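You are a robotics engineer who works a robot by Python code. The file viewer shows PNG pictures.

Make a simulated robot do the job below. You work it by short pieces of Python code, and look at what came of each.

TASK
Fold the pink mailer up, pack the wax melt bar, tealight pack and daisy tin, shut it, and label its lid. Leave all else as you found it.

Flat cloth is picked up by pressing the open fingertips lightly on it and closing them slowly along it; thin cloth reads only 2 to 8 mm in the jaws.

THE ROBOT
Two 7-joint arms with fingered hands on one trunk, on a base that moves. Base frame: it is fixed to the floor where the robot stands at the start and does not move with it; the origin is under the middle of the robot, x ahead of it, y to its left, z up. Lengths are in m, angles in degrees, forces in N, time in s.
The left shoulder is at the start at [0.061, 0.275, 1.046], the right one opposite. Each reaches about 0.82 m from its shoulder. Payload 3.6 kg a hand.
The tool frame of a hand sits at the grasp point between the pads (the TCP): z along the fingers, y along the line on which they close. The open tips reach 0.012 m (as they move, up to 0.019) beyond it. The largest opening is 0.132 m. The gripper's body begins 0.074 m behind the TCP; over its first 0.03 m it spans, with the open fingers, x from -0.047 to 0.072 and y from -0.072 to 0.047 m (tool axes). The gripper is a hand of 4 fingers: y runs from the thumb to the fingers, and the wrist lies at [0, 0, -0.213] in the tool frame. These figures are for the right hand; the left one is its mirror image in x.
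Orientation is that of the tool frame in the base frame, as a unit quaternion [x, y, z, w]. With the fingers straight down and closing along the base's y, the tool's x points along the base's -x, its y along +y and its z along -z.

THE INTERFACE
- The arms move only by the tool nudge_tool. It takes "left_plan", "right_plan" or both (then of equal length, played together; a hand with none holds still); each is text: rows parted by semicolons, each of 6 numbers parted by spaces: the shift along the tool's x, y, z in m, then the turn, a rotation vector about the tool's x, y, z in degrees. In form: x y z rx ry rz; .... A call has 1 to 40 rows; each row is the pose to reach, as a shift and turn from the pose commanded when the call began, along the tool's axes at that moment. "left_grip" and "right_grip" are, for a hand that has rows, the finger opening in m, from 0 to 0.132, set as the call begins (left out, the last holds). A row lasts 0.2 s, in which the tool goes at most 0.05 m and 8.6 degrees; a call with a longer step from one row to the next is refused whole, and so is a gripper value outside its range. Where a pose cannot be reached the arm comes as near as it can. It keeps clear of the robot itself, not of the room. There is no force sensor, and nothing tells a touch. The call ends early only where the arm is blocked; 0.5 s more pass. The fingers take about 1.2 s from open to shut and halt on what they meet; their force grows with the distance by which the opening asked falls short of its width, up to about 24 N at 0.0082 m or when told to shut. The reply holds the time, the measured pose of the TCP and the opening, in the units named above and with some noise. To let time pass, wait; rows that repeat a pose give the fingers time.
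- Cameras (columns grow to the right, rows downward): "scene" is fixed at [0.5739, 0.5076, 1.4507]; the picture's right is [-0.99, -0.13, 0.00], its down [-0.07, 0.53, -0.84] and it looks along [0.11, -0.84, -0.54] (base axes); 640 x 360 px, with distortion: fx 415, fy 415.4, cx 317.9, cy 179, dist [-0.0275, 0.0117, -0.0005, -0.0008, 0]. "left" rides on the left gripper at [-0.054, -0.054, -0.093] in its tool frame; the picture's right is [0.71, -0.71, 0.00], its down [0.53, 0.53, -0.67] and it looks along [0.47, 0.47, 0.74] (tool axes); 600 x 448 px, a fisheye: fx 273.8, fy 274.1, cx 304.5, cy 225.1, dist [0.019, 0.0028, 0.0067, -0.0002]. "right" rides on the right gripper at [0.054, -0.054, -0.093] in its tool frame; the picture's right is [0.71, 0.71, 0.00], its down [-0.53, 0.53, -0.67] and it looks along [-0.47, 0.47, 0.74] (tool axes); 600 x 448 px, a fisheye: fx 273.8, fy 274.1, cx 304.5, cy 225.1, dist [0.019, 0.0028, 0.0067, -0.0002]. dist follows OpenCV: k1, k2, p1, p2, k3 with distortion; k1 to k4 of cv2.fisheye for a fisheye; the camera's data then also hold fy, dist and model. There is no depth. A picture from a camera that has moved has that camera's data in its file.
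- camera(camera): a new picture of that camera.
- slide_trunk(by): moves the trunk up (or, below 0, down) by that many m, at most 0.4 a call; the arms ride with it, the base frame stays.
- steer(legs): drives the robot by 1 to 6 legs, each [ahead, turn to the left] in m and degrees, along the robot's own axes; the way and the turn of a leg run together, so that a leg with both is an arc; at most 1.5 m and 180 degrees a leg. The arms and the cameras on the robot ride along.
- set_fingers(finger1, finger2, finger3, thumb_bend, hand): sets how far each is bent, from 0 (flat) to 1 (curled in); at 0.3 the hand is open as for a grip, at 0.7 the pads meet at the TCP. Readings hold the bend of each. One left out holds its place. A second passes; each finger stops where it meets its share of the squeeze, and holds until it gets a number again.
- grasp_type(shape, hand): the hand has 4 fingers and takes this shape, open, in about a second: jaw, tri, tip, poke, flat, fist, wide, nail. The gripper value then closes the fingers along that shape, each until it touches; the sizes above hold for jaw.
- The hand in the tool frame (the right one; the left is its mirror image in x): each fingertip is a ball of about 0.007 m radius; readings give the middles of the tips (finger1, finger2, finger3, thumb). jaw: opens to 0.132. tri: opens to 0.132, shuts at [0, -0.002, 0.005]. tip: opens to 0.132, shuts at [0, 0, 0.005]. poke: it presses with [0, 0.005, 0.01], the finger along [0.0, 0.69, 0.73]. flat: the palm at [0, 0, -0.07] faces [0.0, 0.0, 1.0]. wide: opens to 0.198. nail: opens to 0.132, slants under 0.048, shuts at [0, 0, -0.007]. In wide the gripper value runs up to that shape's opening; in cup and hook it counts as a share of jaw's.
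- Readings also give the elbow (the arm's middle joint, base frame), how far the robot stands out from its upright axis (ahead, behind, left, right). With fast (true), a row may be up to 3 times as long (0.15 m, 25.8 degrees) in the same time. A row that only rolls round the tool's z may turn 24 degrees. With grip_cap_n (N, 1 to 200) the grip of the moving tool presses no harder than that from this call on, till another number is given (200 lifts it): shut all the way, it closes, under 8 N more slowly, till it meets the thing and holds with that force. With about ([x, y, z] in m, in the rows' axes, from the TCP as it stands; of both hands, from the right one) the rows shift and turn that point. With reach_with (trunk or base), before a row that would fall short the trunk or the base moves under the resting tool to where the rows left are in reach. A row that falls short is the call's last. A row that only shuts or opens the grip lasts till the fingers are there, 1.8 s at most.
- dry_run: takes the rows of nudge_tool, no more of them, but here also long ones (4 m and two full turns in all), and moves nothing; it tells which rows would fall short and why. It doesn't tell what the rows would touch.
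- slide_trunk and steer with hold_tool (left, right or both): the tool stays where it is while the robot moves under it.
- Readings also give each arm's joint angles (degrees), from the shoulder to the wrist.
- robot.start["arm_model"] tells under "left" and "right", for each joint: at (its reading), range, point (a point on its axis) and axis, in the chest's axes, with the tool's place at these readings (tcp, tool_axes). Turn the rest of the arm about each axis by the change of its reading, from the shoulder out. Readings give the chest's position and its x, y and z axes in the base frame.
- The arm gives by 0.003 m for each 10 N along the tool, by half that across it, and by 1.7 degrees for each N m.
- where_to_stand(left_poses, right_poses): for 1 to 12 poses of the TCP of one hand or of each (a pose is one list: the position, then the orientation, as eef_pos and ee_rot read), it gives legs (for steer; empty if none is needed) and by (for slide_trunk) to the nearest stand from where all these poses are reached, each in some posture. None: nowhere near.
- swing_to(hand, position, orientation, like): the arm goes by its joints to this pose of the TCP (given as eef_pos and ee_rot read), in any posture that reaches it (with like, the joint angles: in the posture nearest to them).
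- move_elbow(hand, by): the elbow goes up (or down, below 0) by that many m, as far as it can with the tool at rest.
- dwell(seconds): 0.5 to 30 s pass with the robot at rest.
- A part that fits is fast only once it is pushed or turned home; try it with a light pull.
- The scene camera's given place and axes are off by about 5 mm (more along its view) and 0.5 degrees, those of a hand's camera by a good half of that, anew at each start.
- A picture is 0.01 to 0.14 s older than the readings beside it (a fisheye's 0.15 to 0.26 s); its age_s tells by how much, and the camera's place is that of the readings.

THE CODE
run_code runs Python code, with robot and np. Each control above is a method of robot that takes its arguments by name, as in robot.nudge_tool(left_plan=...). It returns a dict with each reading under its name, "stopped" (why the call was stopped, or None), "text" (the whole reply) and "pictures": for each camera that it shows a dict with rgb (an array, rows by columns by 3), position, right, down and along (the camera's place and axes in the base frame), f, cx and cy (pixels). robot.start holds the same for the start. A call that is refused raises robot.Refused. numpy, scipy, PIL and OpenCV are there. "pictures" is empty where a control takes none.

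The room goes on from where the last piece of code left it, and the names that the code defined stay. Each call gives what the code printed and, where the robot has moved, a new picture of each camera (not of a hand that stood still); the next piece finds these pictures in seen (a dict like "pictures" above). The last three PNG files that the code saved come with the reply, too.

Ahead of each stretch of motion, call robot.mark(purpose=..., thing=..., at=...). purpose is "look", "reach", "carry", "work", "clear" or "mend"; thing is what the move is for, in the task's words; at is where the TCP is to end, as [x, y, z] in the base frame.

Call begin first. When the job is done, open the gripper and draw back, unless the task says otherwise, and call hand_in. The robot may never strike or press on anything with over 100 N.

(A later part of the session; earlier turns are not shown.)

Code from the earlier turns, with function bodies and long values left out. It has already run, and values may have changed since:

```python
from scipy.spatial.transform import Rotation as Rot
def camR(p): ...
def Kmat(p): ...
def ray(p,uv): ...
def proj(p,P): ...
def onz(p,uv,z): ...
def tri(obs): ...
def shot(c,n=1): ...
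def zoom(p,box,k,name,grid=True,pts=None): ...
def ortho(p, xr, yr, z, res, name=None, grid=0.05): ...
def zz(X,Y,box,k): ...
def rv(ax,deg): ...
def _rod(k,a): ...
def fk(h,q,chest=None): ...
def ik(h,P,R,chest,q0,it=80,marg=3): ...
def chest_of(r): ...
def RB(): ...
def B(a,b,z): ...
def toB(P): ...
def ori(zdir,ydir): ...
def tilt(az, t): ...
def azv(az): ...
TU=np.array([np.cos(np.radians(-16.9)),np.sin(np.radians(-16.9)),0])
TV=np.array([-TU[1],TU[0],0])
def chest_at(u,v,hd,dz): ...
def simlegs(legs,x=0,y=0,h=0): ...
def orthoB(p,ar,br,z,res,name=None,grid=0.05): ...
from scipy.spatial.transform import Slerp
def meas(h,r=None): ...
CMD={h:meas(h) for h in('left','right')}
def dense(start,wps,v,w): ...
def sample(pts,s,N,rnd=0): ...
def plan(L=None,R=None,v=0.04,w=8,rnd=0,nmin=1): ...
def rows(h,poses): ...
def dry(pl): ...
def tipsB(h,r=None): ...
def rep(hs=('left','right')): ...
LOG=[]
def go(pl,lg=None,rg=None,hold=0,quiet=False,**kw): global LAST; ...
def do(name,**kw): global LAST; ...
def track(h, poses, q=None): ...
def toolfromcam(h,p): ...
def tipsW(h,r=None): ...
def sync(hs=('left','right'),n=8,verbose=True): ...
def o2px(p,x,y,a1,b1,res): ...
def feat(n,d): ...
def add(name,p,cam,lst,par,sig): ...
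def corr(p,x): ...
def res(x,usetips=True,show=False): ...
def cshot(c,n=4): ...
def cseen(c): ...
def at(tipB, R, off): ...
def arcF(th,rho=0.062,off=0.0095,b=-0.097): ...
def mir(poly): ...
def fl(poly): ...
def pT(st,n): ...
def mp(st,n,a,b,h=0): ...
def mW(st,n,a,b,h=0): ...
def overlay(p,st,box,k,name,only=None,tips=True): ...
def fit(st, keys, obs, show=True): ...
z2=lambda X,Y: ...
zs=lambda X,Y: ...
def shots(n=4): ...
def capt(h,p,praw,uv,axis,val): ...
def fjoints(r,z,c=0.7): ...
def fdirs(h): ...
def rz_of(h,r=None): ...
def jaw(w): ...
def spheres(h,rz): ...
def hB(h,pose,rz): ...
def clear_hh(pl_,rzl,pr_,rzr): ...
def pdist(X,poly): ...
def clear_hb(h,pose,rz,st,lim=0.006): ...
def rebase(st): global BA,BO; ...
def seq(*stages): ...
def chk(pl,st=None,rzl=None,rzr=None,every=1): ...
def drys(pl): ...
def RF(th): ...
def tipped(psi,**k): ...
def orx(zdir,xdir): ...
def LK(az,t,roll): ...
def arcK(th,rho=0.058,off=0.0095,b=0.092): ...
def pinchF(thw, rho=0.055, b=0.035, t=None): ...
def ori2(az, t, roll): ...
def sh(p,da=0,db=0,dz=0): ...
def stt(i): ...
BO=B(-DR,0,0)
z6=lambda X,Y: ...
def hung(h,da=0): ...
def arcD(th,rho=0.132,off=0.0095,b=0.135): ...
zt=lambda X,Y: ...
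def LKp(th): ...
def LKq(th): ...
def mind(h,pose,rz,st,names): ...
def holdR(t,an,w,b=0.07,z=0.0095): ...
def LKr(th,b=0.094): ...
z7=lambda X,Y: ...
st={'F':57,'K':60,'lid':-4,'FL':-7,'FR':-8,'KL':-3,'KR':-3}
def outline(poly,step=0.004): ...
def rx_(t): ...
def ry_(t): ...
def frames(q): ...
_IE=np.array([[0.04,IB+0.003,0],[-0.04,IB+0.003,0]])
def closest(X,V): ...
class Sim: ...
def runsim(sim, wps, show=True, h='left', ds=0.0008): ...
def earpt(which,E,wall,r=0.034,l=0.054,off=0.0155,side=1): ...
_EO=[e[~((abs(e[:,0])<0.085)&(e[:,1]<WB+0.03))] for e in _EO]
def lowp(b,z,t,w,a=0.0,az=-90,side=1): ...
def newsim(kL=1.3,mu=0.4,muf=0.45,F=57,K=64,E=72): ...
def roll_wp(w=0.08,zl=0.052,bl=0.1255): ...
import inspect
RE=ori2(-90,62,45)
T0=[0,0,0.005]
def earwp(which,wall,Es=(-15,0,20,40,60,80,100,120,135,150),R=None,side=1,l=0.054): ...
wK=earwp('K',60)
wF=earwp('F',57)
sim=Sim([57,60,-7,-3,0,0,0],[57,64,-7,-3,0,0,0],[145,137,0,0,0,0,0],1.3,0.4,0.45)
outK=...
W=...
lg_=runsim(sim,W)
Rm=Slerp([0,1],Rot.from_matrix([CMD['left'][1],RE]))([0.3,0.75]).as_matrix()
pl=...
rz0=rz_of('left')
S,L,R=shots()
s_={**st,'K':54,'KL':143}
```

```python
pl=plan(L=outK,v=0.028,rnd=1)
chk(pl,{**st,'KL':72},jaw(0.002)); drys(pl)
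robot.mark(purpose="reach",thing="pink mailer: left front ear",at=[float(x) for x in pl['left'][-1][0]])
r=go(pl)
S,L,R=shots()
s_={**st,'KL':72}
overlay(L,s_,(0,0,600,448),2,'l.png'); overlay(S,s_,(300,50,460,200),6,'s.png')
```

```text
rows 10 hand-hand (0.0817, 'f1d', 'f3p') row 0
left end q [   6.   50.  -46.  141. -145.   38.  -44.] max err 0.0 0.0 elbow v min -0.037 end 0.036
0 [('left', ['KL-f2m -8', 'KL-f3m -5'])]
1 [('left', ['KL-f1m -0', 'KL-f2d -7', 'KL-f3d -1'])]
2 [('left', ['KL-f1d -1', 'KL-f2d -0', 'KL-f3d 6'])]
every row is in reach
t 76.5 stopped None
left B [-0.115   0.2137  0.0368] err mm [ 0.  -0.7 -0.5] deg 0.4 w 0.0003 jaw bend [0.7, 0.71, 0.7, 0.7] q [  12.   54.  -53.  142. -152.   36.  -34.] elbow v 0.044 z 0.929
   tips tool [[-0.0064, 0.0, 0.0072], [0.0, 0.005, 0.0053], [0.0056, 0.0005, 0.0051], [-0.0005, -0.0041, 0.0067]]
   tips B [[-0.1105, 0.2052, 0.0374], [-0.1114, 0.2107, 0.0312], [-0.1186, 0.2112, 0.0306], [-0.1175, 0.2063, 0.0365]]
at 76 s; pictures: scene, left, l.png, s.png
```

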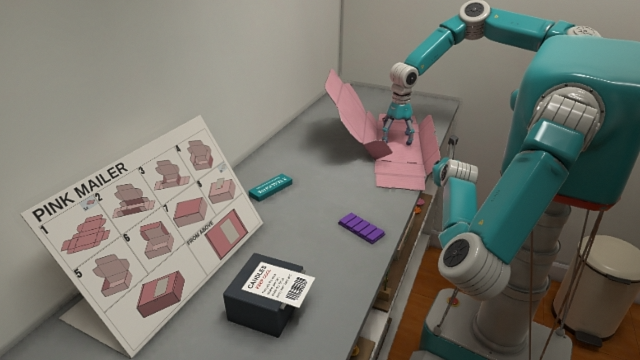

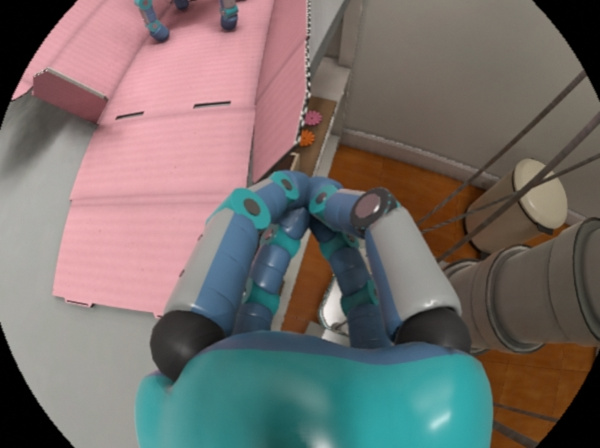

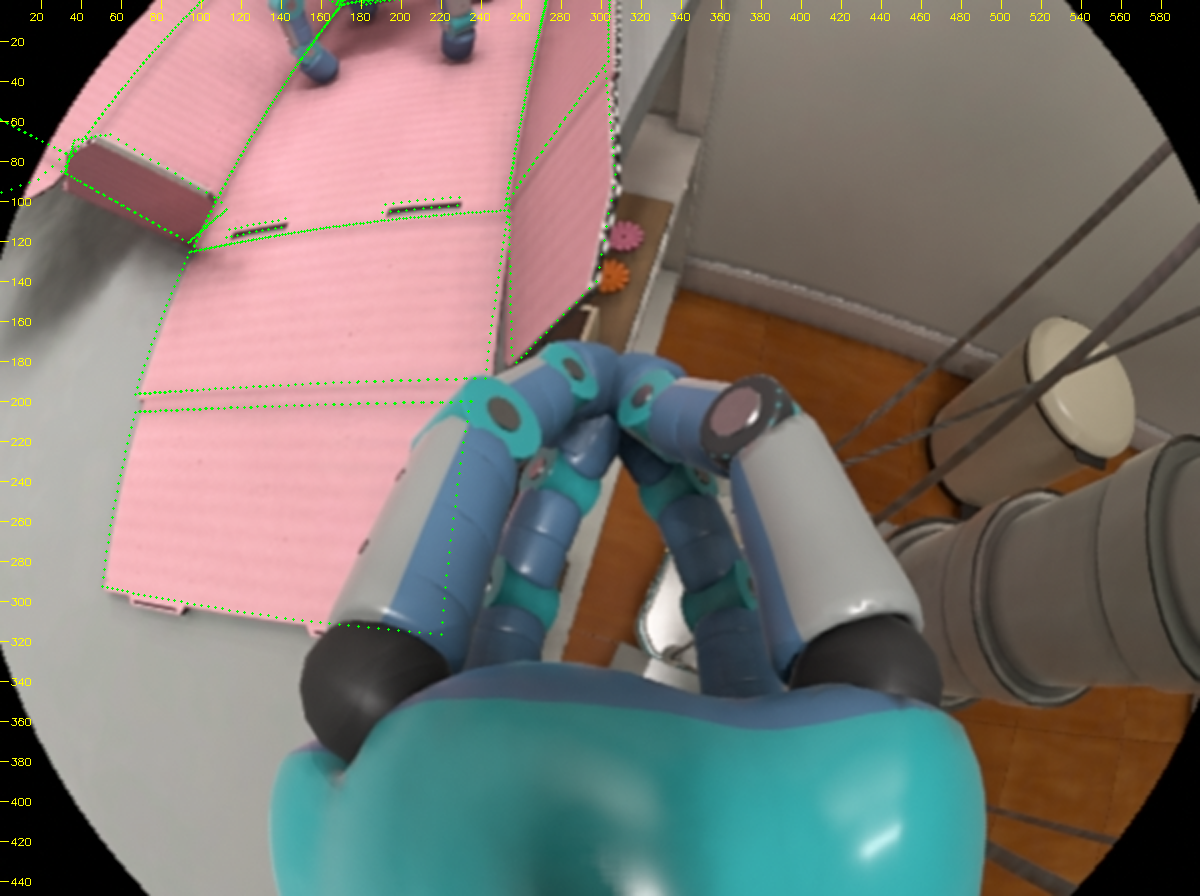

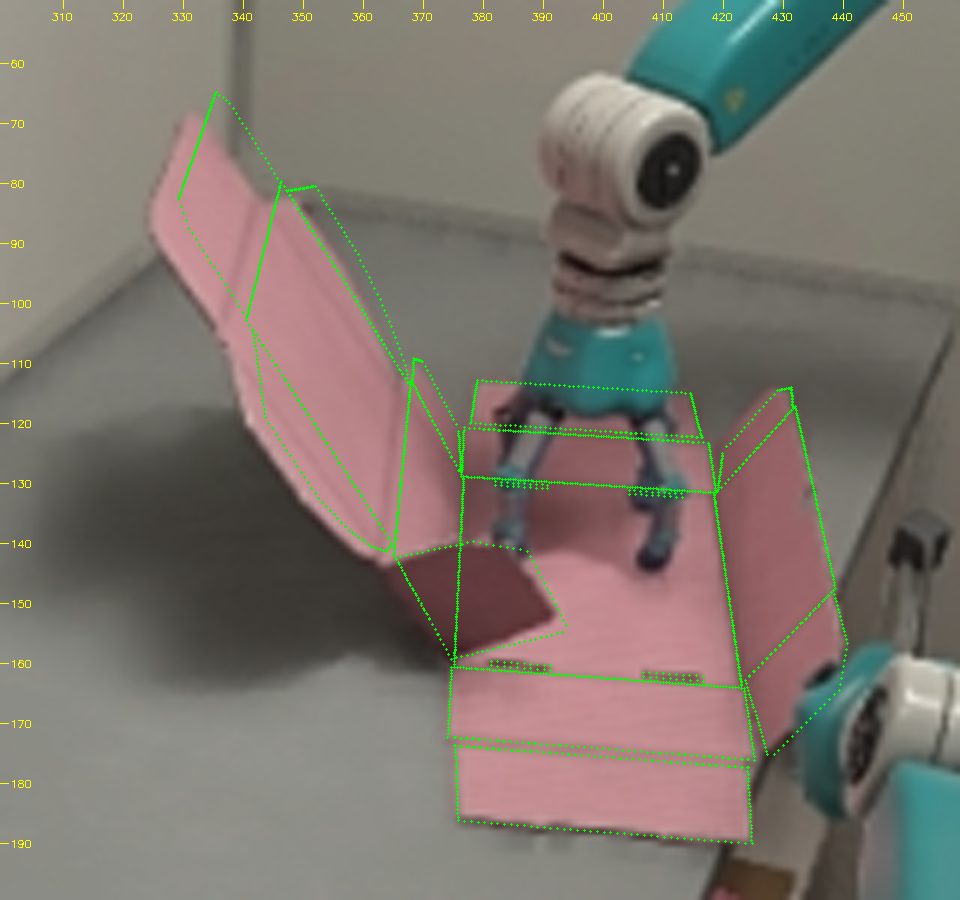

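```python
st.update(K=56,KL=72)
pl=seq(dict(L=[at((-0.128,0.185,0.027),RE,T0),wF[0]],v=0.018,rnd=1),dict(L=wF[1:],v=0.012,hold=1))
chk(pl,None,jaw(0.002)); drys(pl)
robot.mark(purpose="work",thing="pink mailer: left front ear",at=[float(x) for x in pl['left'][-1][0]])
r=go(pl)
S,L,R=shots()
s_={**st,'F':51,'FL':144}
overlay(L,s_,(0,0,600,448),2,'l.png'); overlay(S,s_,(300,50,460,200),6,'s.png')
print(r['left_elbow'])
```

```text
rows 19 hand-hand (0.062, 'f1d', 'f2p') row 17
left end q [  20.   21.  -39.  121. -140.   56.  -54.] max err 0.0 0.0 elbow v min -0.115 end -0.115
every row is in reach
t 80.4 stopped None
left B [-0.0602  0.0781  0.0559] err mm [-1.3 -0.1  1. ] deg 0.5 w 0.0003 jaw bend [0.7, 0.71, 0.7, 0.7] q [  29.   30.  -50.  122. -143.   48.  -39.] elbow v -0.084 z 0.883
   tips tool [[-0.0064, 0.0, 0.0072], [0.0, 0.005, 0.0053], [0.0056, 0.0005, 0.0051], [0.0002, -0.004, 0.0048]]
   tips B [[-0.0556, 0.0696, 0.0565], [-0.0566, 0.0751, 0.0503], [-0.0637, 0.0756, 0.0497], [-0.0631, 0.0726, 0.056]]
[0.405, -0.211, 0.8832]
at 80 s; pictures: scene, left, l.png, s.png
```

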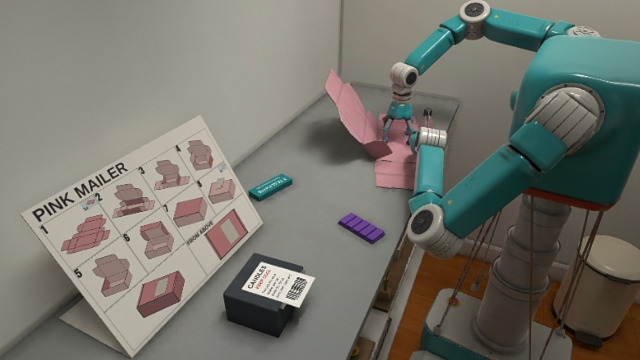

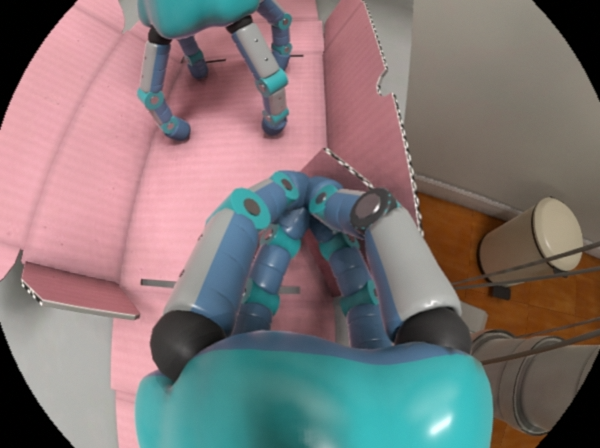

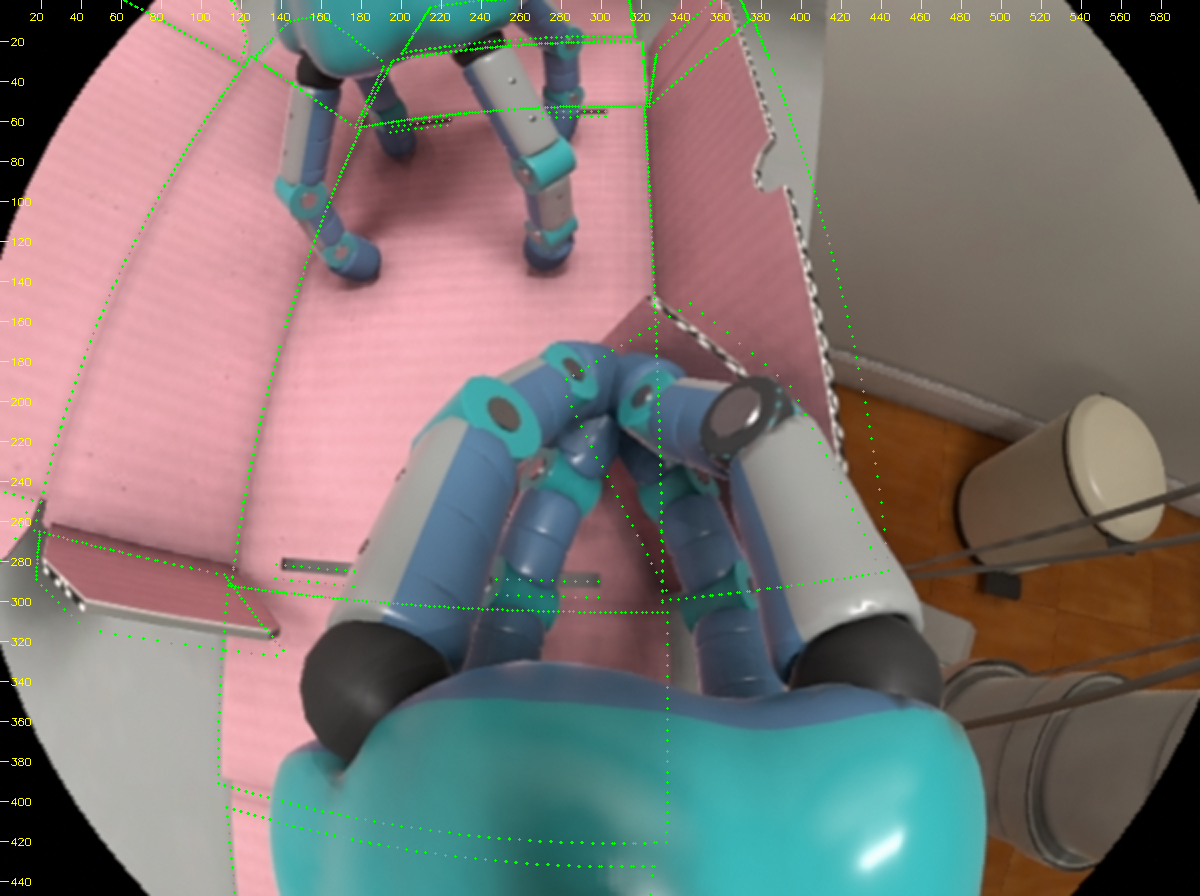

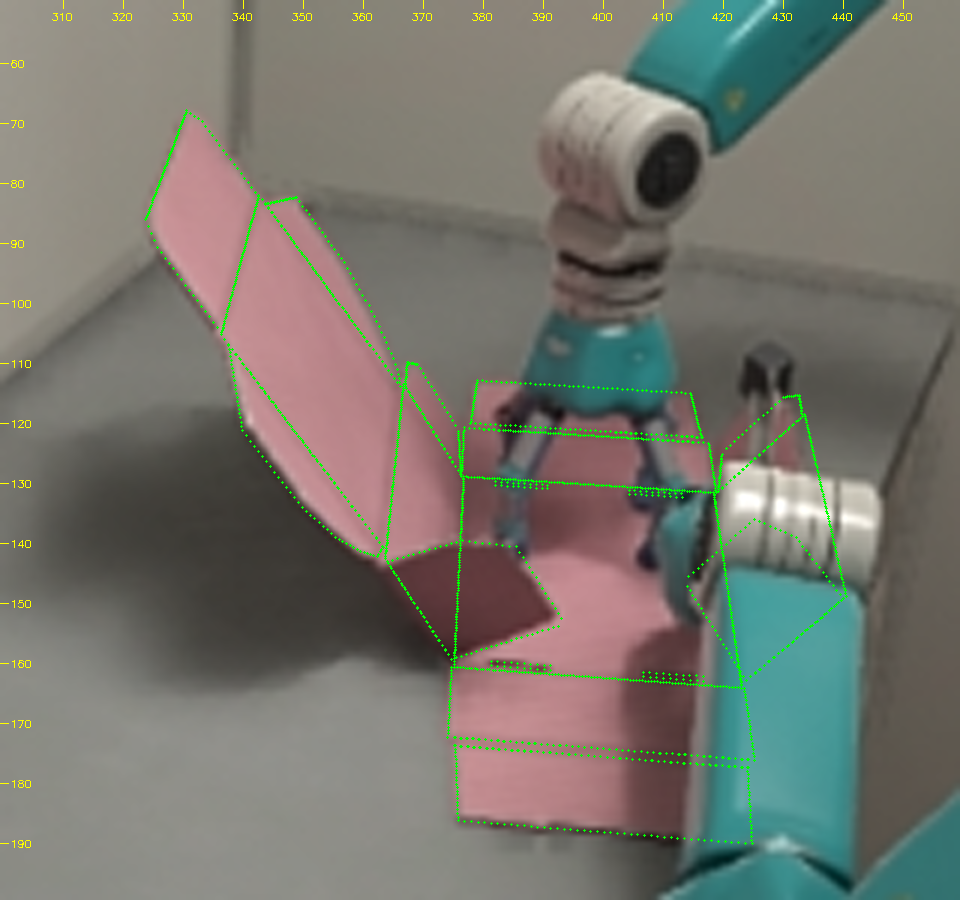

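```python
st.update(FL=72)
print(TU,TV)
# table edge from the last two left pictures
for uv in [(337,345),(341,338)]:
    P=onz(L,uv,0.801); P=np.array(P).ravel(); print(uv,toB(P).round(4),P@TU)
zoom(L,(280,260,400,360),8,'z.png')
UE=0.53
def clear_tab(h,pose,rz):
    A,ra,na=hB(h,pose,rz); W=BO+A@RB().T; du=UE-W@TU; dz=A[:,2]
    d=np.where((du>0)&(dz>0),np.hypot(du,dz),np.maximum(du,dz))-ra; i=d.argmin(); return round(float(d[i]),4),str(na[i])
def bun(a,b,z,az,t,side=1): return at((a,side*b,z),ori2(side*az,t,side*(az+135)),T0)
def upp(b,z,t,w,a=0.0,side=1):
    r=(w/2+0.007)/2
    return at((a,side*b,z),ori2(-90*side,t,45*side),[-side*r,-r,0.005])
lift=[(-0.095,0.275,-0.018,-45,70),(-0.069,0.256,-0.018,-45,70),(-0.069,0.254,0.0,-45,70),(-0.066,0.249,0.018,-48,70),(-0.045,0.238,0.03,-58,70),(-0.02,0.222,0.047,-72,72),(0,0.20,0.07,-90,74),(0,0.175,0.088,-90,75)]
for x in lift: print(x,clear_tab('left',bun(*x),jaw(0.002)))
def roll2(w=0.096,bl=0.131,zl=0.057):
    W=[(bun(*x),0.002,'lift%d'%i) for i,x in enumerate(lift)]
    W.append((bun(0,0.168,0.086,-90,75),w,'open'))
    for b,z,t in [(0.14,0.066,70),(bl,zl,60),(bl,zl,48),(bl,zl,36),(bl,zl,24),(bl,zl-0.004,12),(bl,zl-0.012,2),(bl,0.036,0)]:
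        W.append((lowp(b,z,t,w),w,'%.3f %.3f %d'%(b,z,t)))
    for ww in(0.075,0.055,0.04,0.028,0.018): W.append((lowp(0.1255,0.034,0,ww),ww,'close %.3f'%ww))
    return W
def newsim(kL=1.3,mu=0.4,muf=0.45,F=57,K=56,E=72): return Sim([F,K,E,E,0,0,0],[F,K+5,E,E,0,0,0],[145,137,143,143,0,0,0],kL,mu,muf)
lg_=runsim(newsim(),roll2())
```

```text
[ 0.95681358 -0.29070219  0.        ] [0.29070219 0.95681358 0.        ]
(337, 345) [-0.0778  0.1401  0.    ] 0.5422764849149653
(341, 338) [-0.0802  0.1359  0.    ] 0.541102803049933
(-0.095, 0.275, -0.018, -45, 70) (0.0292, 'f1d')
(-0.069, 0.256, -0.018, -45, 70) (-0.001, 'f1d')
(-0.069, 0.254, 0.0, -45, 70) (0.0005, 'f1d')
(-0.066, 0.249, 0.018, -48, 70) (0.006, 'f2d')
(-0.045, 0.238, 0.03, -58, 70) (0.0126, 'f2p')
(-0.02, 0.222, 0.047, -72, 72) (0.0279, 'f2p')
(0, 0.2, 0.07, -90, 74) (0.0493, 'f2p')
(0, 0.175, 0.088, -90, 75) (0.0665, 'f2p')
lift1 [57. 56. 72. 72.  0.  0.  0.] F [ 0. -0.  0.] tab [0.266 0.003] 
lift2 [57. 56. 72. 72.  5.  3.  2.] F [ 0.  -0.4  0.3] tab [0.2645 0.0219] f1>IL 0.5
lift3 [57. 56. 72. 72. 11.  4.  4.] F [ 0.1 -0.5  0.4] tab [0.2604 0.0414] f1>IL 0.6
lift4 [57. 56. 72. 72. 24.  3.  3.] F [ 0.3 -0.2  0.4] tab [0.2496 0.0698] th>IL 0.5
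lift5 [57. 56. 72. 72. 32.  4.  3.] F [ 0.2 -0.4  0.3] tab [0.2383 0.0882] th>IL 0.5
lift6 [57. 56. 72. 72. 43.  4.  3.] F [ 0.3 -0.5  0.5] tab [0.2178 0.1116] th>IL 0.7
lift7 [57. 56. 72. 72. 60.  4.  3.] F [ 0.  -0.8  0.7] tab [0.1825 0.1359] f1>IL 0.8 th>IL 0.3
open [57. 56. 76. 76. 69.  7.  6.] F [ 0.  -1.   0.5] tab [0.153  0.1463] f1>IL 0.7 th>IL 0.5 FL|OL 0.1 KL|OL 0.1
0.140 0.066 70 [56. 55. 80. 80. 77. 30.  7.] F [ 0.  -1.2  0.1] tab [0.1027 0.1438] f3>OL 0.2 f2>OL 0.1 th>IL 0.4 f1>IL 0.6 FL|OL 0.2 KL|OL 0.2
0.131 0.057 60 [57. 56. 89. 90. 83. 39.  9.] F [ 0.  -2.  -1.1] tab [0.0743 0.1328] f3>OL 0.4 f2>OL 0.4 f1>IL 0.8 th>IL 0.6 FL|IL 0.4 KL|IL 0.4
0.131 0.057 48 [58. 57. 93. 93. 83. 38. 27.] F [ 0.  -2.3 -0.9] tab [0.0608 0.117 ] f2>OL 0.6 f3>OL 0.4 th>IL 0.6 f1>IL 0.9 FL|IL 0.5 KL|IL 0.6
0.131 0.057 36 [ 60.  60.  99. 100.  83.  40.  40.] F [ 0.  -2.2 -1.9] tab [0.0522 0.0994] f3>OL 0.4 f2>OL 0.3 f1>IL 1.3 th>IL 1.3 FL|IL 2.9 KL|IL 0.9
0.131 0.057 24 [ 64.  64. 118. 119.  91.  35.  51.] F [ 0.  -0.3 -8.9] tab [0.0397 0.083 ] f1>IL 4.3 th>IL 4.7 FL|IL 9.9 KL|IL 9.0
0.131 0.053 12 [ 72.  72. 141. 143. 100.  35.  52.] F [  0.   -3.1 -12.9] tab [0.0274 0.0689] f1>IL 40.7 th>IL 41.6 FL|IL 10.1 KL|IL 9.9
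0.131 0.045 2 [ 87.  87. 168. 169. 108.  26.  62.] F [ -0.  -13.8 -44.1] tab [0.0205 0.0561] th>IL 51.3 f1>IL 50.6 FL|IL 35.3 KL|IL 36.8
0.131 0.036 0 [ 87.  85. 168. 165. 111.  26.  57.] F [ -0.  -16.8 -35.2] tab [0.0164 0.0568] th>IL 33.4 f1>IL 35.7 FL|SL 3.4 FL|IL 31.5 KL|IL 29.3
close 0.075 [ 84.  83. 162. 161. 111.  26.  54.] F [  0.5  -9.4 -27.3] tab [0.0153 0.0597] f1>IL 35.6 th>IL 36.2 FL|IL 23.8 KL|IL 22.7
close 0.055 [ 80.  81. 157. 157. 110.  32.  46.] F [  0.9  -8.2 -21. ] tab [0.0157 0.0635] f1>IL 36.6 th>IL 36.4 FL|IL 12.8 KL|IL 13.4
close 0.040 [ 78.  79. 153. 154. 108.  37.  43.] F [  1.7  -4.8 -18.7] tab [0.0179 0.0643] f1>IL 45.8 th>IL 48.1 FL|IL 9.0 KL|IL 7.8
close 0.028 [ 78.  78. 151. 151. 104.  47.  35.] F [  1.2   3.3 -38.5] tab [0.0213 0.0672] f1>IL 50.1 th>IL 50.9 FL|IL 14.6 KL|IL 13.0
close 0.018 [ 76.  76. 148. 148. 102.  62.  15.] F [  1.4  12.3 -47.3] tab [0.0228 0.0733] th>OL 5.8 f1>OL 5.7 f1>SL 2.3 th>SL 2.1 f1>IL 55.4 th>IL 54.9 FL|IL 15.1 KL|IL 13.3
at 80 s; pictures: z.png
```

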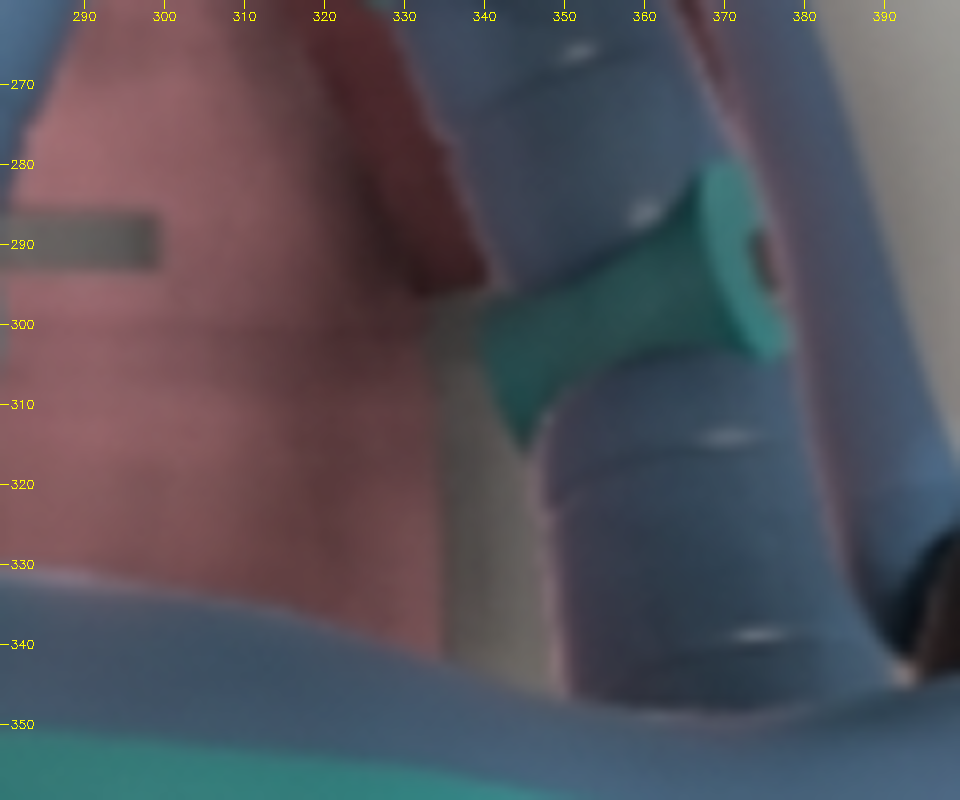

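```python
for rz in [(0.007,0.005),(0.03,0.005),(0.052,0.005),(0.073,0.005),(0.082,0.0),(0.09,-0.005),(0.1,-0.013)]:
    S_,N_=spheres('left',[rz]*4); m=[n[:2]=='f2' for n in N_]
    print(rz,S_[m][:,[1,2,3]].round(3).tolist()[::2])
print([(n,s.round(3).tolist()) for s,n in zip(S_,N_) if n[:2] not in('f1','f2','f3','th')][::3])
for r_ in LOG:
    if 'left_bend' in r_ and (r_['left_shape']!='jaw' or r_['right_shape']!='jaw'):
        for h in('left','right'):
            if r_[h+'_shape']!='jaw': print(h,r_[h+'_shape'],r_[h+'_bend'],r_[h+'_fingertips'])
print([(j['at'],j['range']) for j in robot.start['arm_model']['left']['joints']] if 'joints' in robot.start['arm_model']['left'] else robot.start['arm_model']['left'])
```

```text
(0.007, 0.005) [[0.037, -0.082, 0.009], [0.036, -0.067, 0.009], [0.034, -0.051, 0.009], [0.033, -0.036, 0.009], [0.03, -0.031, 0.008], [0.025, -0.021, 0.008], [0.02, -0.01, 0.008], [0.017, -0.006, 0.008], [0.01, 0.001, 0.008]]
(0.03, 0.005) [[0.037, -0.082, 0.009], [0.042, -0.067, 0.009], [0.046, -0.053, 0.009], [0.051, -0.038, 0.009], [0.049, -0.033, 0.008], [0.046, -0.021, 0.008], [0.043, -0.01, 0.008], [0.04, -0.007, 0.008], [0.033, 0.001, 0.008]]
(0.052, 0.005) [[0.037, -0.082, 0.009], [0.045, -0.069, 0.009], [0.053, -0.056, 0.009], [0.06, -0.042, 0.009], [0.06, -0.037, 0.008], [0.06, -0.025, 0.008], [0.06, -0.013, 0.008], [0.058, -0.009, 0.008], [0.054, 0.0, 0.008]]
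(0.073, 0.005) [[0.037, -0.082, 0.009], [0.045, -0.069, 0.009], [0.052, -0.055, 0.009], [0.06, -0.042, 0.009], [0.062, -0.037, 0.008], [0.065, -0.026, 0.008], [0.069, -0.015, 0.008], [0.07, -0.01, 0.008], [0.072, 0.0, 0.008]]
(0.082, 0.0) [[0.037, -0.082, 0.009], [0.047, -0.07, 0.009], [0.056, -0.058, 0.009], [0.066, -0.046, 0.009], [0.068, -0.041, 0.008], [0.073, -0.03, 0.008], [0.077, -0.019, 0.008], [0.078, -0.015, 0.008], [0.081, -0.005, 0.008]]
(0.09, -0.005) [[0.037, -0.082, 0.009], [0.048, -0.071, 0.009], [0.058, -0.06, 0.009], [0.069, -0.049, 0.009], [0.072, -0.044, 0.008], [0.078, -0.034, 0.008], [0.083, -0.024, 0.008], [0.085, -0.019, 0.008], [0.088, -0.01, 0.008]]
(0.1, -0.013) [[0.037, -0.082, 0.009], [0.049, -0.073, 0.009], [0.061, -0.063, 0.009], [0.073, -0.054, 0.009], [0.077, -0.049, 0.008], [0.084, -0.04, 0.008], [0.091, -0.031, 0.008], [0.093, -0.026, 0.008], [0.098, -0.017, 0.008]]
[(np.str_('palm'), [0.027, 0.0, -0.094, 0.021]), (np.str_('palm'), [0.0, 0.027, -0.094, 0.021]), (np.str_('palm'), [-0.027, 0.0, -0.094, 0.021]), (np.str_('palm'), [-0.0, -0.027, -0.094, 0.021]), (np.str_('palm'), [0.027, 0.0, -0.11, 0.021]), (np.str_('palm'), [0.0, 0.027, -0.11, 0.021]), (np.str_('palm'), [-0.027, 0.0, -0.11, 0.021]), (np.str_('palm'), [-0.0, -0.027, -0.11, 0.021]), (np.str_('neck'), [0.0, 0.0, -0.135, 0.037]), (np.str_('neck'), [0.0, 0.0, -0.18, 0.037]), (np.str_('cam'), [-0.058, -0.058, -0.1, 0.018])]
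right nail [0.08, 0.3, 0.08, 0.24] [[0.0952, -0.0003, -0.0083], [-0.0004, 0.0724, 0.0055], [-0.0947, 0.0005, -0.0084], [-0.0007, -0.0731, 0.0045]]
right nail [0.08, 0.6, 0.09, 0.49] [[0.0929, 0.0002, -0.007], [-0.0003, 0.0293, -0.0064], [-0.0917, -0.0003, -0.0056], [0.0007, -0.0293, -0.007]]
right fingers [0.0, 0.6, 0.02, 0.49] [[0.0986, 0.0003, -0.0124], [-0.0003, 0.0293, -0.0064], [-0.0969, 0.0, -0.0095], [0.0007, -0.0293, -0.007]]
right fingers [0.0, 0.6, 0.0, 0.49] [[0.101, -0.0002, -0.0134], [-0.0003, 0.0293, -0.0064], [-0.0989, -0.0007, -0.0134], [0.0007, -0.0293, -0.007]]
right fingers [0.0, 0.56, 0.0, 0.48] [[0.0998, 0.0003, -0.0129], [-0.0003, 0.0344, -0.0062], [-0.0989, -0.0007, -0.0134], [0.0007, -0.0293, -0.007]]
right fingers [0.01, 0.6, 0.0, 0.49] [[0.0982, -0.0004, -0.0107], [0.0004, 0.0286, -0.0059], [-0.0989, -0.0007, -0.0134], [0.0007, -0.0293, -0.007]]
right fingers [0.01, 0.57, 0.0, 0.49] [[0.0982, -0.0004, -0.0107], [0.0, 0.0329, -0.0053], [-0.0989, -0.0007, -0.0134], [0.0007, -0.0293, -0.007]]
right fingers [0.01, 0.58, 0.0, 0.49] [[0.0982, -0.0004, -0.0107], [0.0002, 0.0319, -0.0054], [-0.0989, -0.0007, -0.0134], [0.0007, -0.0293, -0.007]]
right fingers [0.01, 0.6, 0.0, 0.49] [[0.0982, -0.0004, -0.0107], [-0.0004, 0.0294, -0.0068], [-0.0989, -0.0007, -0.0134], [0.0007, -0.0293, -0.007]]
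right fingers [0.01, 0.65, 0.0, 0.49] [[0.0982, -0.0004, -0.0107], [-0.0005, 0.0268, -0.0129], [-0.099, -0.0002, -0.0129], [0.0007, -0.0293, -0.007]]
right fingers [0.01, 0.6, 0.0, 0.49] [[0.0982, -0.0004, -0.0107], [-0.0003, 0.0286, -0.0071], [-0.099, -0.0002, -0.0129], [0.0007, -0.0293, -0.007]]
right fingers [0.01, 0.6, 0.0, 0.49] [[0.0982, -0.0004, -0.0107], [-0.0003, 0.0286, -0.0071], [-0.099, -0.0002, -0.0129], [0.0007, -0.0293, -0.007]]
left fingers [0.65, 0.65, 0.36, 0.64] [[-0.0158, -0.0003, 0.0043], [0.0002, 0.0151, 0.0051], [0.0632, 0.0006, 0.0079], [0.0008, -0.0156, 0.0057]]
left fingers [0.65, 0.65, 0.02, 0.64] [[-0.0158, -0.0003, 0.0043], [0.0002, 0.0151, 0.0051], [0.0985, 0.0003, -0.0107], [0.0008, -0.0156, 0.0057]]
left fingers [0.65, 0.65, 0.0, 0.64] [[-0.0158, -0.0003, 0.0043], [0.0002, 0.0151, 0.0051], [0.0998, 0.0001, -0.014], [0.0008, -0.0156, 0.0057]]
left fingers [0.65, 0.65, 0.0, 0.64] [[-0.0158, -0.0003, 0.0043], [0.0002, 0.0151, 0.0051], [0.099, 0.0004, -0.0119], [0.0008, -0.0156, 0.0057]]
left fingers [0.65, 0.65, 0.08, 0.64] [[-0.0158, -0.0003, 0.0043], [0.0002, 0.0151, 0.0051], [0.0942, -0.0002, -0.0088], [0.0008, -0.0156, 0.0057]]
left fingers [0.65, 0.65, 0.05, 0.64] [[-0.0158, -0.0003, 0.0043], [0.0002, 0.0151, 0.0051], [0.0974, 0.0002, -0.0106], [0.0008, -0.0156, 0.0057]]
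left fingers [0.65, 0.65, 0.05, 0.64] [[-0.0158, -0.0003, 0.0043], [0.0002, 0.0151, 0.0051], [0.0974, 0.0002, -0.0106], [0.0008, -0.0156, 0.0057]]
{'at': [109.96, 21.82, -56.33, 91.49, -73.97, 106.16, 7.45], 'range': [[-66.0, 170.0], [-23.0, 147.0], [-147.0, 147.0], [2.0, 144.0], [-164.0, 164.0], [-115.0, 115.0], [-172.0, 172.0]], 'point': [[0.019, 0.2146, 0.0014], [0.0379, 0.2747, 0.0272], [0.1256, 0.2725, 0.0599], [0.3264, 0.2396, 0.1443], [0.3398, 0.1504, 0.1792], [0.3103, -0.0361, 0.2311], [0.3156, -0.0361, 0.1764]], 'axis': [[0.0002, -0.9554, -0.2955], [-0.3421, -0.2777, 0.8977], [-0.9366, 0.0234, -0.3497], [0.3269, -0.3013, -0.8958], [0.1506, 0.9523, -0.2653], [0.987, -0.1295, 0.0955], [-0.0963, 0.0003, 0.9954]], 'slides': [False, False, False, False, False, False, False], 'tcp': [0.3308, -0.0361, 0.0192], 'tool_axes': [[-0.9954, -0.0002, -0.0963], [-0.0002, 1.0, -0.0003], [0.0963, -0.0003, -0.9954]]}
at 80 s; pictures: none, as the robot has not moved
```

```python
def heldsim(W=87,kL=1.3,mu=0.4,muf=0.45,E=72):
    s=Sim([W,W,E,E,0,0,0],[W,W,E,E,0,0,0],[145,137,143,143,0,0,0],kL,mu,muf); s.k0[:2]*=1.0
    # held walls: the spring is preloaded against the finger, so closing further costs the full crease moment
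    s.hold=np.radians(W); s.rest[:2]=np.radians([57,64]); return s
_step0=Sim.step if not hasattr(Sim,'_s0') else Sim._s0
Sim._s0=_step0
src=inspect.getsource(Sim.contacts).replace("        return C","""        if hasattr(s,'hold'):
            for e,sg in((0,-1),(1,1)):
                R,t=fr[e]; g=(q[e]-s.hold)*0.06
                if g<m: C.append((('w',e),-2,np.zeros(3),R[:,2],e,np.array([sg*(HA+0.06),0,0]),g,0.0))
        return C""")
print(src[-420:])
print(_EO,_IE)
```

```text
[i],g[i],s.mu))
        R,t=fr[6]; W=_IE[0]@R.T+t
        if W[2]-0.00275<m and not(0.1078<W[1]<0.1112): C.append((('t',),-2,W*[1,1,0],np.array([0,0,1.]),6,_IE[0],W[2]-0.00275,s.mu))
        if hasattr(s,'hold'):
            for e,sg in((0,-1),(1,1)):
                R,t=fr[e]; g=(q[e]-s.hold)*0.06
                if g<m: C.append((('w',e),-2,np.zeros(3),R[:,2],e,np.array([sg*(HA+0.06),0,0]),g,0.0))
        return C

[array([[-0.0775    ,  0.1459    ,  0.        ],
       [-0.0775    ,  0.1500375 ,  0.        ],
       [-0.0775    ,  0.154175  ,  0.        ],
       [-0.0775    ,  0.1583125 ,  0.        ],
       [-0.0775    ,  0.16245   ,  0.        ],
       [-0.0775    ,  0.1665875 ,  0.        ],
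       [-0.0775    ,  0.170725  ,  0.        ],
       [-0.0775    ,  0.1748625 ,  0.        ],
       [-0.0775    ,  0.179     ,  0.        ],
       [-0.081     ,  0.1829    ,  0.        ],
       [-0.08525455,  0.1829    ,  0.        ],
       [-0.08950909,  0.1829    ,  0.        ],
       [-0.09376364,  0.1829    ,  0.        ],
       [-0.09801818,  0.1829    ,  0.        ],
       [-0.10227273,  0.1829    ,  0.        ],
       [-0.10652727,  0.1829    ,  0.        ],
       [-0.11078182,  0.1829    ,  0.        ],
       [-0.11503636,  0.1829    ,  0.        ],
       [-0.11929091,  0.1829    ,  0.        ],
       [-0.12354545,  0.1829    ,  0.        ],
       [-0.1278    ,  0.1829    ,  0.        ],
       [-0.12964286,  0.17934286,  0.        ],
       [-0.13148571,  0.17578571,  0.        ],
       [-0.13332857,  0.17222857,  0.        ],
       [-0.13517143,  0.16867143,  0.        ],
       [-0.13701429,  0.16511429,  0.        ],
       [-0.13885714,  0.16155714,  0.        ],
       [-0.1407    ,  0.158     ,  0.        ],
       [-0.14095455,  0.15389091,  0.        ],
       [-0.14120909,  0.14978182,  0.        ],
       [-0.14146364,  0.14567273,  0.        ],
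       [-0.14171818,  0.14156364,  0.        ],
       [-0.14197273,  0.13745455,  0.        ],
       [-0.14222727,  0.13334545,  0.        ],
       [-0.14248182,  0.12923636,  0.        ],
       [-0.14273636,  0.12512727,  0.        ],
       [-0.14299091,  0.12101818,  0.        ],
       [-0.14324545,  0.11690909,  0.        ]]), array([[0.0775    , 0.1459    , 0.        ],
       [0.0775    , 0.1500375 , 0.        ],
       [0.0775    , 0.154175  , 0.        ],
       [0.0775    , 0.1583125 , 0.        ],
       [0.0775    , 0.16245   , 0.        ],
       [0.0775    , 0.1665875 , 0.        ],
       [0.0775    , 0.170725  , 0.        ],
       [0.0775    , 0.1748625 , 0.        ],
       [0.0775    , 0.179     , 0.        ],
       [0.081     , 0.1829    , 0.        ],
       [0.08525455, 0.1829    , 0.        ],
       [0.08950909, 0.1829    , 0.        ],
       [0.09376364, 0.1829    , 0.        ],
       [0.09801818, 0.1829    , 0.        ],
       [0.10227273, 0.1829    , 0.        ],
       [0.10652727, 0.1829    , 0.        ],
       [0.11078182, 0.1829    , 0.        ],
       [0.11503636, 0.1829    , 0.        ],
       [0.11929091, 0.1829    , 0.        ],
       [0.12354545, 0.1829    , 0.        ],
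       [0.1278    , 0.1829    , 0.        ],
       [0.12964286, 0.17934286, 0.        ],
       [0.13148571, 0.17578571, 0.        ],
       [0.13332857, 0.17222857, 0.        ],
       [0.13517143, 0.16867143, 0.        ],
       [0.13701429, 0.16511429, 0.        ],
       [0.13885714, 0.16155714, 0.        ],
       [0.1407    , 0.158     , 0.        ],
       [0.14095455, 0.15389091, 0.        ],
       [0.14120909, 0.14978182, 0.        ],
       [0.14146364, 0.14567273, 0.        ],
       [0.14171818, 0.14156364, 0.        ],
       [0.14197273, 0.13745455, 0.        ],
       [0.14222727, 0.13334545, 0.        ],
       [0.14248182, 0.12923636, 0.        ],
       [0.14273636, 0.12512727, 0.        ],
       [0.14299091, 0.12101818, 0.        ],
       [0.14324545, 0.11690909, 0.        ]])] [[ 0.04   0.266  0.   ]
 [-0.04   0.266  0.   ]]
at 80 s; pictures: none, as the robot has not moved
```

```python
import textwrap,time
exec(textwrap.dedent(src)); Sim.contacts=contacts
t0=time.time()
for W,mu in((87,0.4),(80,0.4),(84,0.8)):
    print('--- W',W,'mu',mu); lg_=runsim(heldsim(W,mu=mu),roll2()[5:] if False else roll2())
print(time.time()-t0)
```

```text
[0.2173 0.1121] f1>IL 0.8 th>IL 0.1 FL|OL 0.6 KL|OL 0.6 w 5.9
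lift7 [87. 87. 85. 85. 60.  5.  4.] F [ 0.  -0.8  0.8] tab [0.1818 0.1361] f1>IL 0.8 th>IL 0.3 FL|OL 0.5 KL|OL 0.5 w 5.4
open [87. 87. 86. 86. 69.  7.  6.] F [ 0.  -0.9  0.5] tab [0.1528 0.1462] f1>IL 0.6 th>IL 0.4 FL|OL 0.4 KL|OL 0.4 w 5.2
0.140 0.066 70 [87. 87. 88. 88. 85. 12.  8.] F [ 0.  -1.2  0.2] tab [0.1025 0.149 ] th>IL 0.5 f1>IL 0.7 FL|OL 0.4 KL|OL 0.4 w 4.9
0.131 0.057 60 [87. 87. 88. 88. 86. 35.  7.] F [ 0.  -1.2 -0.3] tab [0.0733 0.1352] f1>IL 0.7 th>IL 0.6 FL|OL 0.4 KL|OL 0.4 w 4.9
0.131 0.057 48 [87. 87. 87. 87. 89. 44.  9.] F [ 0.  -1.5 -0.7] tab [0.0565 0.1222] th>IL 0.8 f1>IL 0.9 FL|OL 0.3 KL|OL 0.3 w 4.5
0.131 0.057 36 [87. 87. 88. 88. 84. 47. 32.] F [-0.  -1.  -1.1] tab [0.0509 0.0999] f1>IL 0.5 th>IL 1.0 FL|OL 0.3 KL|OL 0.3 w 4.5
0.131 0.057 24 [87. 87. 87. 87. 83. 51. 44.] F [-0.  -0.9 -1.3] tab [0.0482 0.0812] f3>OL 0.1 f2>OL 0.1 f1>IL 0.7 th>IL 0.8 FL|OL 0.3 KL|OL 0.3 w 4.6
0.131 0.053 12 [87. 87. 88. 88. 83. 59. 52.] F [-0.  -0.8 -1.7] tab [0.0502 0.0598] f3>OL 0.3 f2>OL 0.2 f1>IL 0.8 th>IL 0.8 FL|OL 0.4 KL|OL 0.4 w 4.6
0.131 0.045 2 [87. 87. 87. 87. 82. 64. 63.] F [ 0.   1.3 -1.4] tab [0.0577 0.0427] th>IL 1.0 f1>IL 1.0 FL|OL 0.5 FL|IL 1.5 KL|OL 0.4 KL|IL 0.8 w 4.5
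0.131 0.036 0 [87. 87. 87. 87. 81. 57. 60.] F [ 0.  -0.9 -1.8] tab [0.054  0.0547] f2>OL 0.9 f3>OL 0.8 f2>SL 0.8 f3>SL 0.8 f1>IL 1.4 th>IL 1.0 FL|OL 0.3 KL|OL 0.4 w 4.6
close 0.075 [87. 87. 87. 87. 82. 27. 94.] F [  0.7 -20.3   6.7] tab [0.0586 0.0519] f3>OL 21.2 f2>OL 21.1 f2>SL 2.7 f3>SL 2.7 f1>IL 14.6 th>IL 14.7 FL|OL 0.3 KL|OL 0.4 w 4.6
close 0.055 [ 87.  87.  87.  87.  80.  21. 101.] F [ -0.7 -17.    8.1] tab [0.0608 0.0531] f3>OL 16.1 f2>OL 15.9 f1>IL 39.8 th>IL 43.3 FL|OL 0.4 KL|OL 0.4 w 5.0
close 0.040 [87. 87. 87. 87. 81. 25. 98.] F [  0.7 -20.2  10.8] tab [0.0606 0.0508] f2>OL 21.1 f3>OL 21.4 f1>IL 30.6 th>IL 31.1 FL|OL 0.4 KL|OL 0.4 w 5.0
close 0.028 [ 87.  87.  87.  87.  81.  23. 104.] F [  0.3 -14.8  10.7] tab [0.0634 0.046 ] f3>OL 21.5 f2>OL 21.5 th>IL 34.9 f1>IL 34.9 FL|OL 0.9 FL|IL 6.7 KL|OL 0.5 KL|IL 4.0 w 4.2
close 0.018 [ 87.  87.  87.  87.  82.  26. 106.] F [0.4 2.2 3.6] tab [0.0648 0.04  ] f2>OL 14.3 f3>OL 14.3 th>IL 37.6 f1>IL 37.5 FL|OL 2.2 FL|IL 19.0 KL|OL 0.8 KL|IL 12.4 w 2.4
--- W 80 mu 0.4
lift1 [80. 80. 72. 72.  0.  0.  0.] F [ 0. -0.  0.] tab [0.266 0.003] w 3.5
lift2 [80. 80. 72. 72.  5.  3.  2.] F [ 0.  -0.4  0.3] tab [0.2645 0.0219] f1>IL 0.5 w 3.5
lift3 [80. 80. 72. 72. 11.  4.  4.] F [ 0.1 -0.5  0.4] tab [0.2604 0.0414] f1>IL 0.6 w 3.5
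lift4 [80. 80. 72. 72. 24.  3.  3.] F [ 0.3 -0.2  0.4] tab [0.2496 0.0698] th>IL 0.5 w 3.5
lift5 [80. 80. 72. 72. 32.  4.  3.] F [ 0.2 -0.4  0.3] tab [0.2383 0.0882] th>IL 0.5 w 3.5
lift6 [80. 80. 76. 76. 44.  4.  3.] F [ 0.  -0.6  0.6] tab [0.2178 0.1117] f1>IL 0.8 th>IL 0.1 FL|OL 0.2 KL|OL 0.2 w 3.7
lift7 [80. 80. 81. 81. 60.  4.  3.] F [ 0.  -0.9  0.8] tab [0.1823 0.136 ] f1>IL 0.8 th>IL 0.3 FL|OL 0.3 KL|OL 0.3 w 4.0
open [80. 80. 84. 84. 69.  7.  6.] F [ 0.  -1.   0.5] tab [0.1529 0.1463] f1>IL 0.7 th>IL 0.5 FL|OL 0.4 KL|OL 0.4 w 4.0
0.140 0.066 70 [80. 80. 86. 86. 82. 19.  8.] F [ 0.  -1.1  0.1] tab [0.1023 0.1472] th>IL 0.4 f1>IL 0.7 FL|OL 0.4 KL|OL 0.4 w 3.8
0.131 0.057 60 [80. 80. 87. 87. 84. 38.  8.] F [ 0.  -1.3 -0.4] tab [0.0738 0.1337] f1>IL 0.8 th>IL 0.5 FL|OL 0.4 KL|OL 0.4 w 3.8
0.131 0.057 48 [80. 80. 88. 88. 88. 44. 11.] F [ 0.  -1.4 -0.8] tab [0.0567 0.1211] th>IL 0.7 f1>IL 0.9 FL|OL 0.2 FL|SL 0.2 KL|OL 0.3 KL|SL 0.1 w 3.7
0.131 0.057 36 [80. 80. 87. 87. 83. 45. 35.] F [ 0.  -1.2 -1. ] tab [0.052  0.0993] f3>OL 0.2 f2>OL 0.1 f1>IL 0.6 th>IL 0.7 FL|OL 0.3 KL|OL 0.4 w 3.7
0.131 0.057 24 [80. 80. 87. 87. 83. 51. 44.] F [ 0.  -1.  -1.3] tab [0.0482 0.0812] f3>OL 0.2 f2>OL 0.1 f1>IL 0.8 th>IL 0.7 FL|OL 0.3 KL|OL 0.4 w 3.7
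0.131 0.053 12 [80. 80. 87. 87. 83. 54. 57.] F [ 0.  -0.3 -1.9] tab [0.0499 0.0596] f1>IL 1.0 th>IL 0.9 FL|OL 0.5 FL|IL 1.9 KL|OL 0.4 KL|IL 1.7 w 1.8
0.131 0.045 2 [80. 80. 87. 87. 85. 57. 69.] F [ 0.   0.5 -1.9] tab [0.0555 0.0398] th>IL 0.9 f1>IL 1.0 FL|OL 0.9 FL|IL 3.0 KL|OL 0.7 KL|IL 2.5 w 0.8
0.131 0.036 0 [80. 80. 87. 87. 85. 56. 75.] F [ 0.   2.8 -0.6] tab [0.0584 0.0359] f1>IL 1.6 th>IL 1.2 FL|OL 2.0 FL|IL 4.4 KL|OL 1.3 KL|IL 3.1 w 0.1
close 0.075 [80. 80. 88. 88. 86. 58. 82.] F [ 0.1 -3.7 -1.3] tab [0.0657 0.0259] f3>OL 3.2 f2>OL 3.1 f1>IL 1.2 th>IL 1.2 FL|SL 1.7 FL|IL 2.1 KL|OL 0.7 KL|SL 0.5 KL|IL 2.3 w 0.9
close 0.055 [80. 80. 87. 87. 86. 60. 90.] F [-0.  -3.  -0.6] tab [0.0753 0.0179] f3>OL 3.1 f2>OL 3.1 f1>IL 1.5 th>IL 1.5 FL|OL 0.4 FL|SL 2.7 FL|IL 2.7 KL|OL 0.7 KL|SL 1.9 KL|IL 2.8 w 0.2
close 0.040 [ 80.  81.  87.  87.  87.  61. 100.] F [ 0.  -1.5 -0.2] tab [0.086  0.0118] f2>OL 2.8 f3>OL 2.8 th>IL 1.9 f1>IL 1.9 FL|OL 1.1 FL|SL 4.2 FL|IL 3.9 KL|OL 0.9 KL|SL 3.0 KL|IL 3.4
close 0.028 [ 81.  81.  88.  89.  87.  63. 107.] F [-0.1  1.9 -0.2] tab [0.0974 0.0074] f3>OL 1.5 f2>OL 1.5 f1>IL 2.5 th>IL 2.5 FL|SL 8.6 FL|IL 7.4 KL|SL 4.0 KL|IL 0.5
close 0.018 [ 81.  82.  89.  89.  88.  63. 116.] F [ 0.1  5.  -0.1] tab [0.1088 0.0057] f2>OL 0.3 f3>OL 0.3 th>IL 3.0 f1>IL 3.0 FL|SL 11.9 FL|IL 9.4 KL|SL 5.3 KL|IL 2.1
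--- W 84 mu 0.8
lift1 [84. 84. 72. 72.  0.  0.  0.] F [ 0. -0.  0.] tab [0.266 0.003] w 4.1
lift2 [84. 84. 72. 72.  5.  3.  2.] F [ 0.  -0.4  0.3] tab [0.2645 0.0219] f1>IL 0.5 w 4.1
lift3 [84. 84. 72. 72. 11.  4.  4.] F [ 0.1 -0.5  0.4] tab [0.2604 0.0414] f1>IL 0.6 w 4.1
lift4 [84. 84. 72. 72. 24.  3.  3.] F [ 0.3 -0.2  0.4] tab [0.2496 0.0698] th>IL 0.5 w 4.1
lift5 [84. 84. 75. 75. 31.  5.  4.] F [ 0.2 -0.5  0.3] tab [0.2383 0.0881] th>IL 0.6 FL|OL 0.3 KL|OL 0.3 w 4.8
lift6 [84. 84. 80. 80. 44.  4.  3.] F [ 0.  -0.7  0.6] tab [0.2176 0.1119] f1>IL 0.9 th>IL 0.1 FL|OL 0.7 KL|OL 0.7 w 5.5
lift7 [84. 84. 83. 83. 60.  4.  3.] F [ 0.  -0.9  0.8] tab [0.1822 0.136 ] f1>IL 0.9 th>IL 0.3 FL|OL 0.7 KL|OL 0.7 w 5.5
open [84. 84. 85. 85. 69.  7.  6.] F [ 0.  -1.   0.5] tab [0.153  0.1463] f1>IL 0.7 th>IL 0.5 FL|OL 0.6 KL|OL 0.6 w 5.2
0.140 0.066 70 [84. 84. 87. 87. 84. 14.  8.] F [ 0.  -1.2  0.2] tab [0.1024 0.1484] th>IL 0.5 f1>IL 0.7 FL|OL 0.5 KL|OL 0.5 w 4.8
0.131 0.057 60 [84. 84. 87. 87. 85. 37.  8.] F [ 0.  -1.3 -0.3] tab [0.0736 0.1344] f1>IL 0.8 th>IL 0.5 FL|OL 0.5 KL|OL 0.5 w 4.8
0.131 0.057 48 [84. 84. 88. 88. 90. 42.  9.] F [ 0.  -1.3 -0.8] tab [0.0559 0.1234] th>IL 0.5 f1>IL 1.0 FL|OL 0.3 KL|OL 0.3 w 4.1
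0.131 0.057 36 [84. 84. 87. 87. 83. 47. 33.] F [ 0. -1. -1.] tab [0.0517 0.0994] f3>OL 0.1 f1>IL 0.7 th>IL 0.7 FL|OL 0.3 KL|OL 0.3 w 4.1
0.131 0.057 24 [84. 84. 87. 87. 83. 51. 44.] F [ 0.  -0.9 -1.3] tab [0.0482 0.0811] f3>OL 0.2 f2>OL 0.1 f1>IL 0.8 th>IL 0.7 FL|OL 0.3 KL|OL 0.3 w 4.1
0.131 0.053 12 [84. 84. 87. 87. 83. 59. 52.] F [ 0.  -0.9 -1.7] tab [0.0503 0.0598] f3>OL 0.4 f2>OL 0.2 f1>IL 0.8 th>IL 0.8 FL|OL 0.3 KL|OL 0.3 w 4.2
0.131 0.045 2 [84. 84. 87. 87. 83. 64. 63.] F [ 0.   1.  -1.5] tab [0.057  0.0415] th>IL 0.9 f1>IL 0.9 FL|OL 1.1 FL|IL 1.6 KL|OL 0.6 KL|IL 0.8 w 3.1
0.131 0.036 0 [84. 84. 87. 87. 81. 59. 61.] F [-0.  -0.5 -0.5] tab [0.0549 0.0512] f2>OL 1.5 f3>OL 0.6 f2>SL 0.2 f3>SL 0.1 th>IL 1.1 f1>IL 1.0 FL|OL 0.3 KL|OL 0.5 KL|IL 0.2 w 3.9
close 0.075 [84. 84. 87. 87. 82. 28. 94.] F [  0.4 -20.3   7. ] tab [0.0587 0.0516] f3>OL 21.3 f2>OL 21.2 f2>SL 2.9 f3>SL 2.8 f1>IL 13.5 th>IL 13.9 FL|OL 0.3 KL|OL 0.4 w 3.9
close 0.055 [84. 84. 87. 87. 81. 24. 98.] F [ -0.8 -16.5   7.5] tab [0.0602 0.0526] f3>OL 15.5 f2>OL 15.3 f1>IL 38.8 th>IL 41.9 FL|OL 0.4 KL|OL 0.3 w 4.3
close 0.040 [84. 84. 87. 87. 81. 26. 97.] F [  0.4 -20.   10.3] tab [0.0604 0.0502] f2>OL 21.0 f3>OL 21.2 f1>IL 32.7 th>IL 32.4 FL|OL 0.4 KL|OL 0.3 w 4.3
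close 0.028 [ 84.  84.  87.  87.  81.  28. 100.] F [  0.7 -10.1   9.7] tab [0.0623 0.0448] f3>OL 18.0 f2>OL 18.0 th>IL 34.8 f1>IL 34.8 FL|OL 3.8 FL|IL 6.9 KL|OL 1.5 KL|IL 4.5 w 0.3
close 0.018 [84. 84. 87. 87. 82. 38. 95.] F [  0.1 -12.8   4.3] tab [0.0638 0.0377] f2>OL 13.4 f3>OL 13.8 th>IL 35.8 f1>IL 35.7 FL|OL 0.8 FL|IL 1.1 KL|OL 0.3 KL|IL 4.0 w 1.5
24.4267840385437
at 80 s; pictures: none, as the robot has not moved
```

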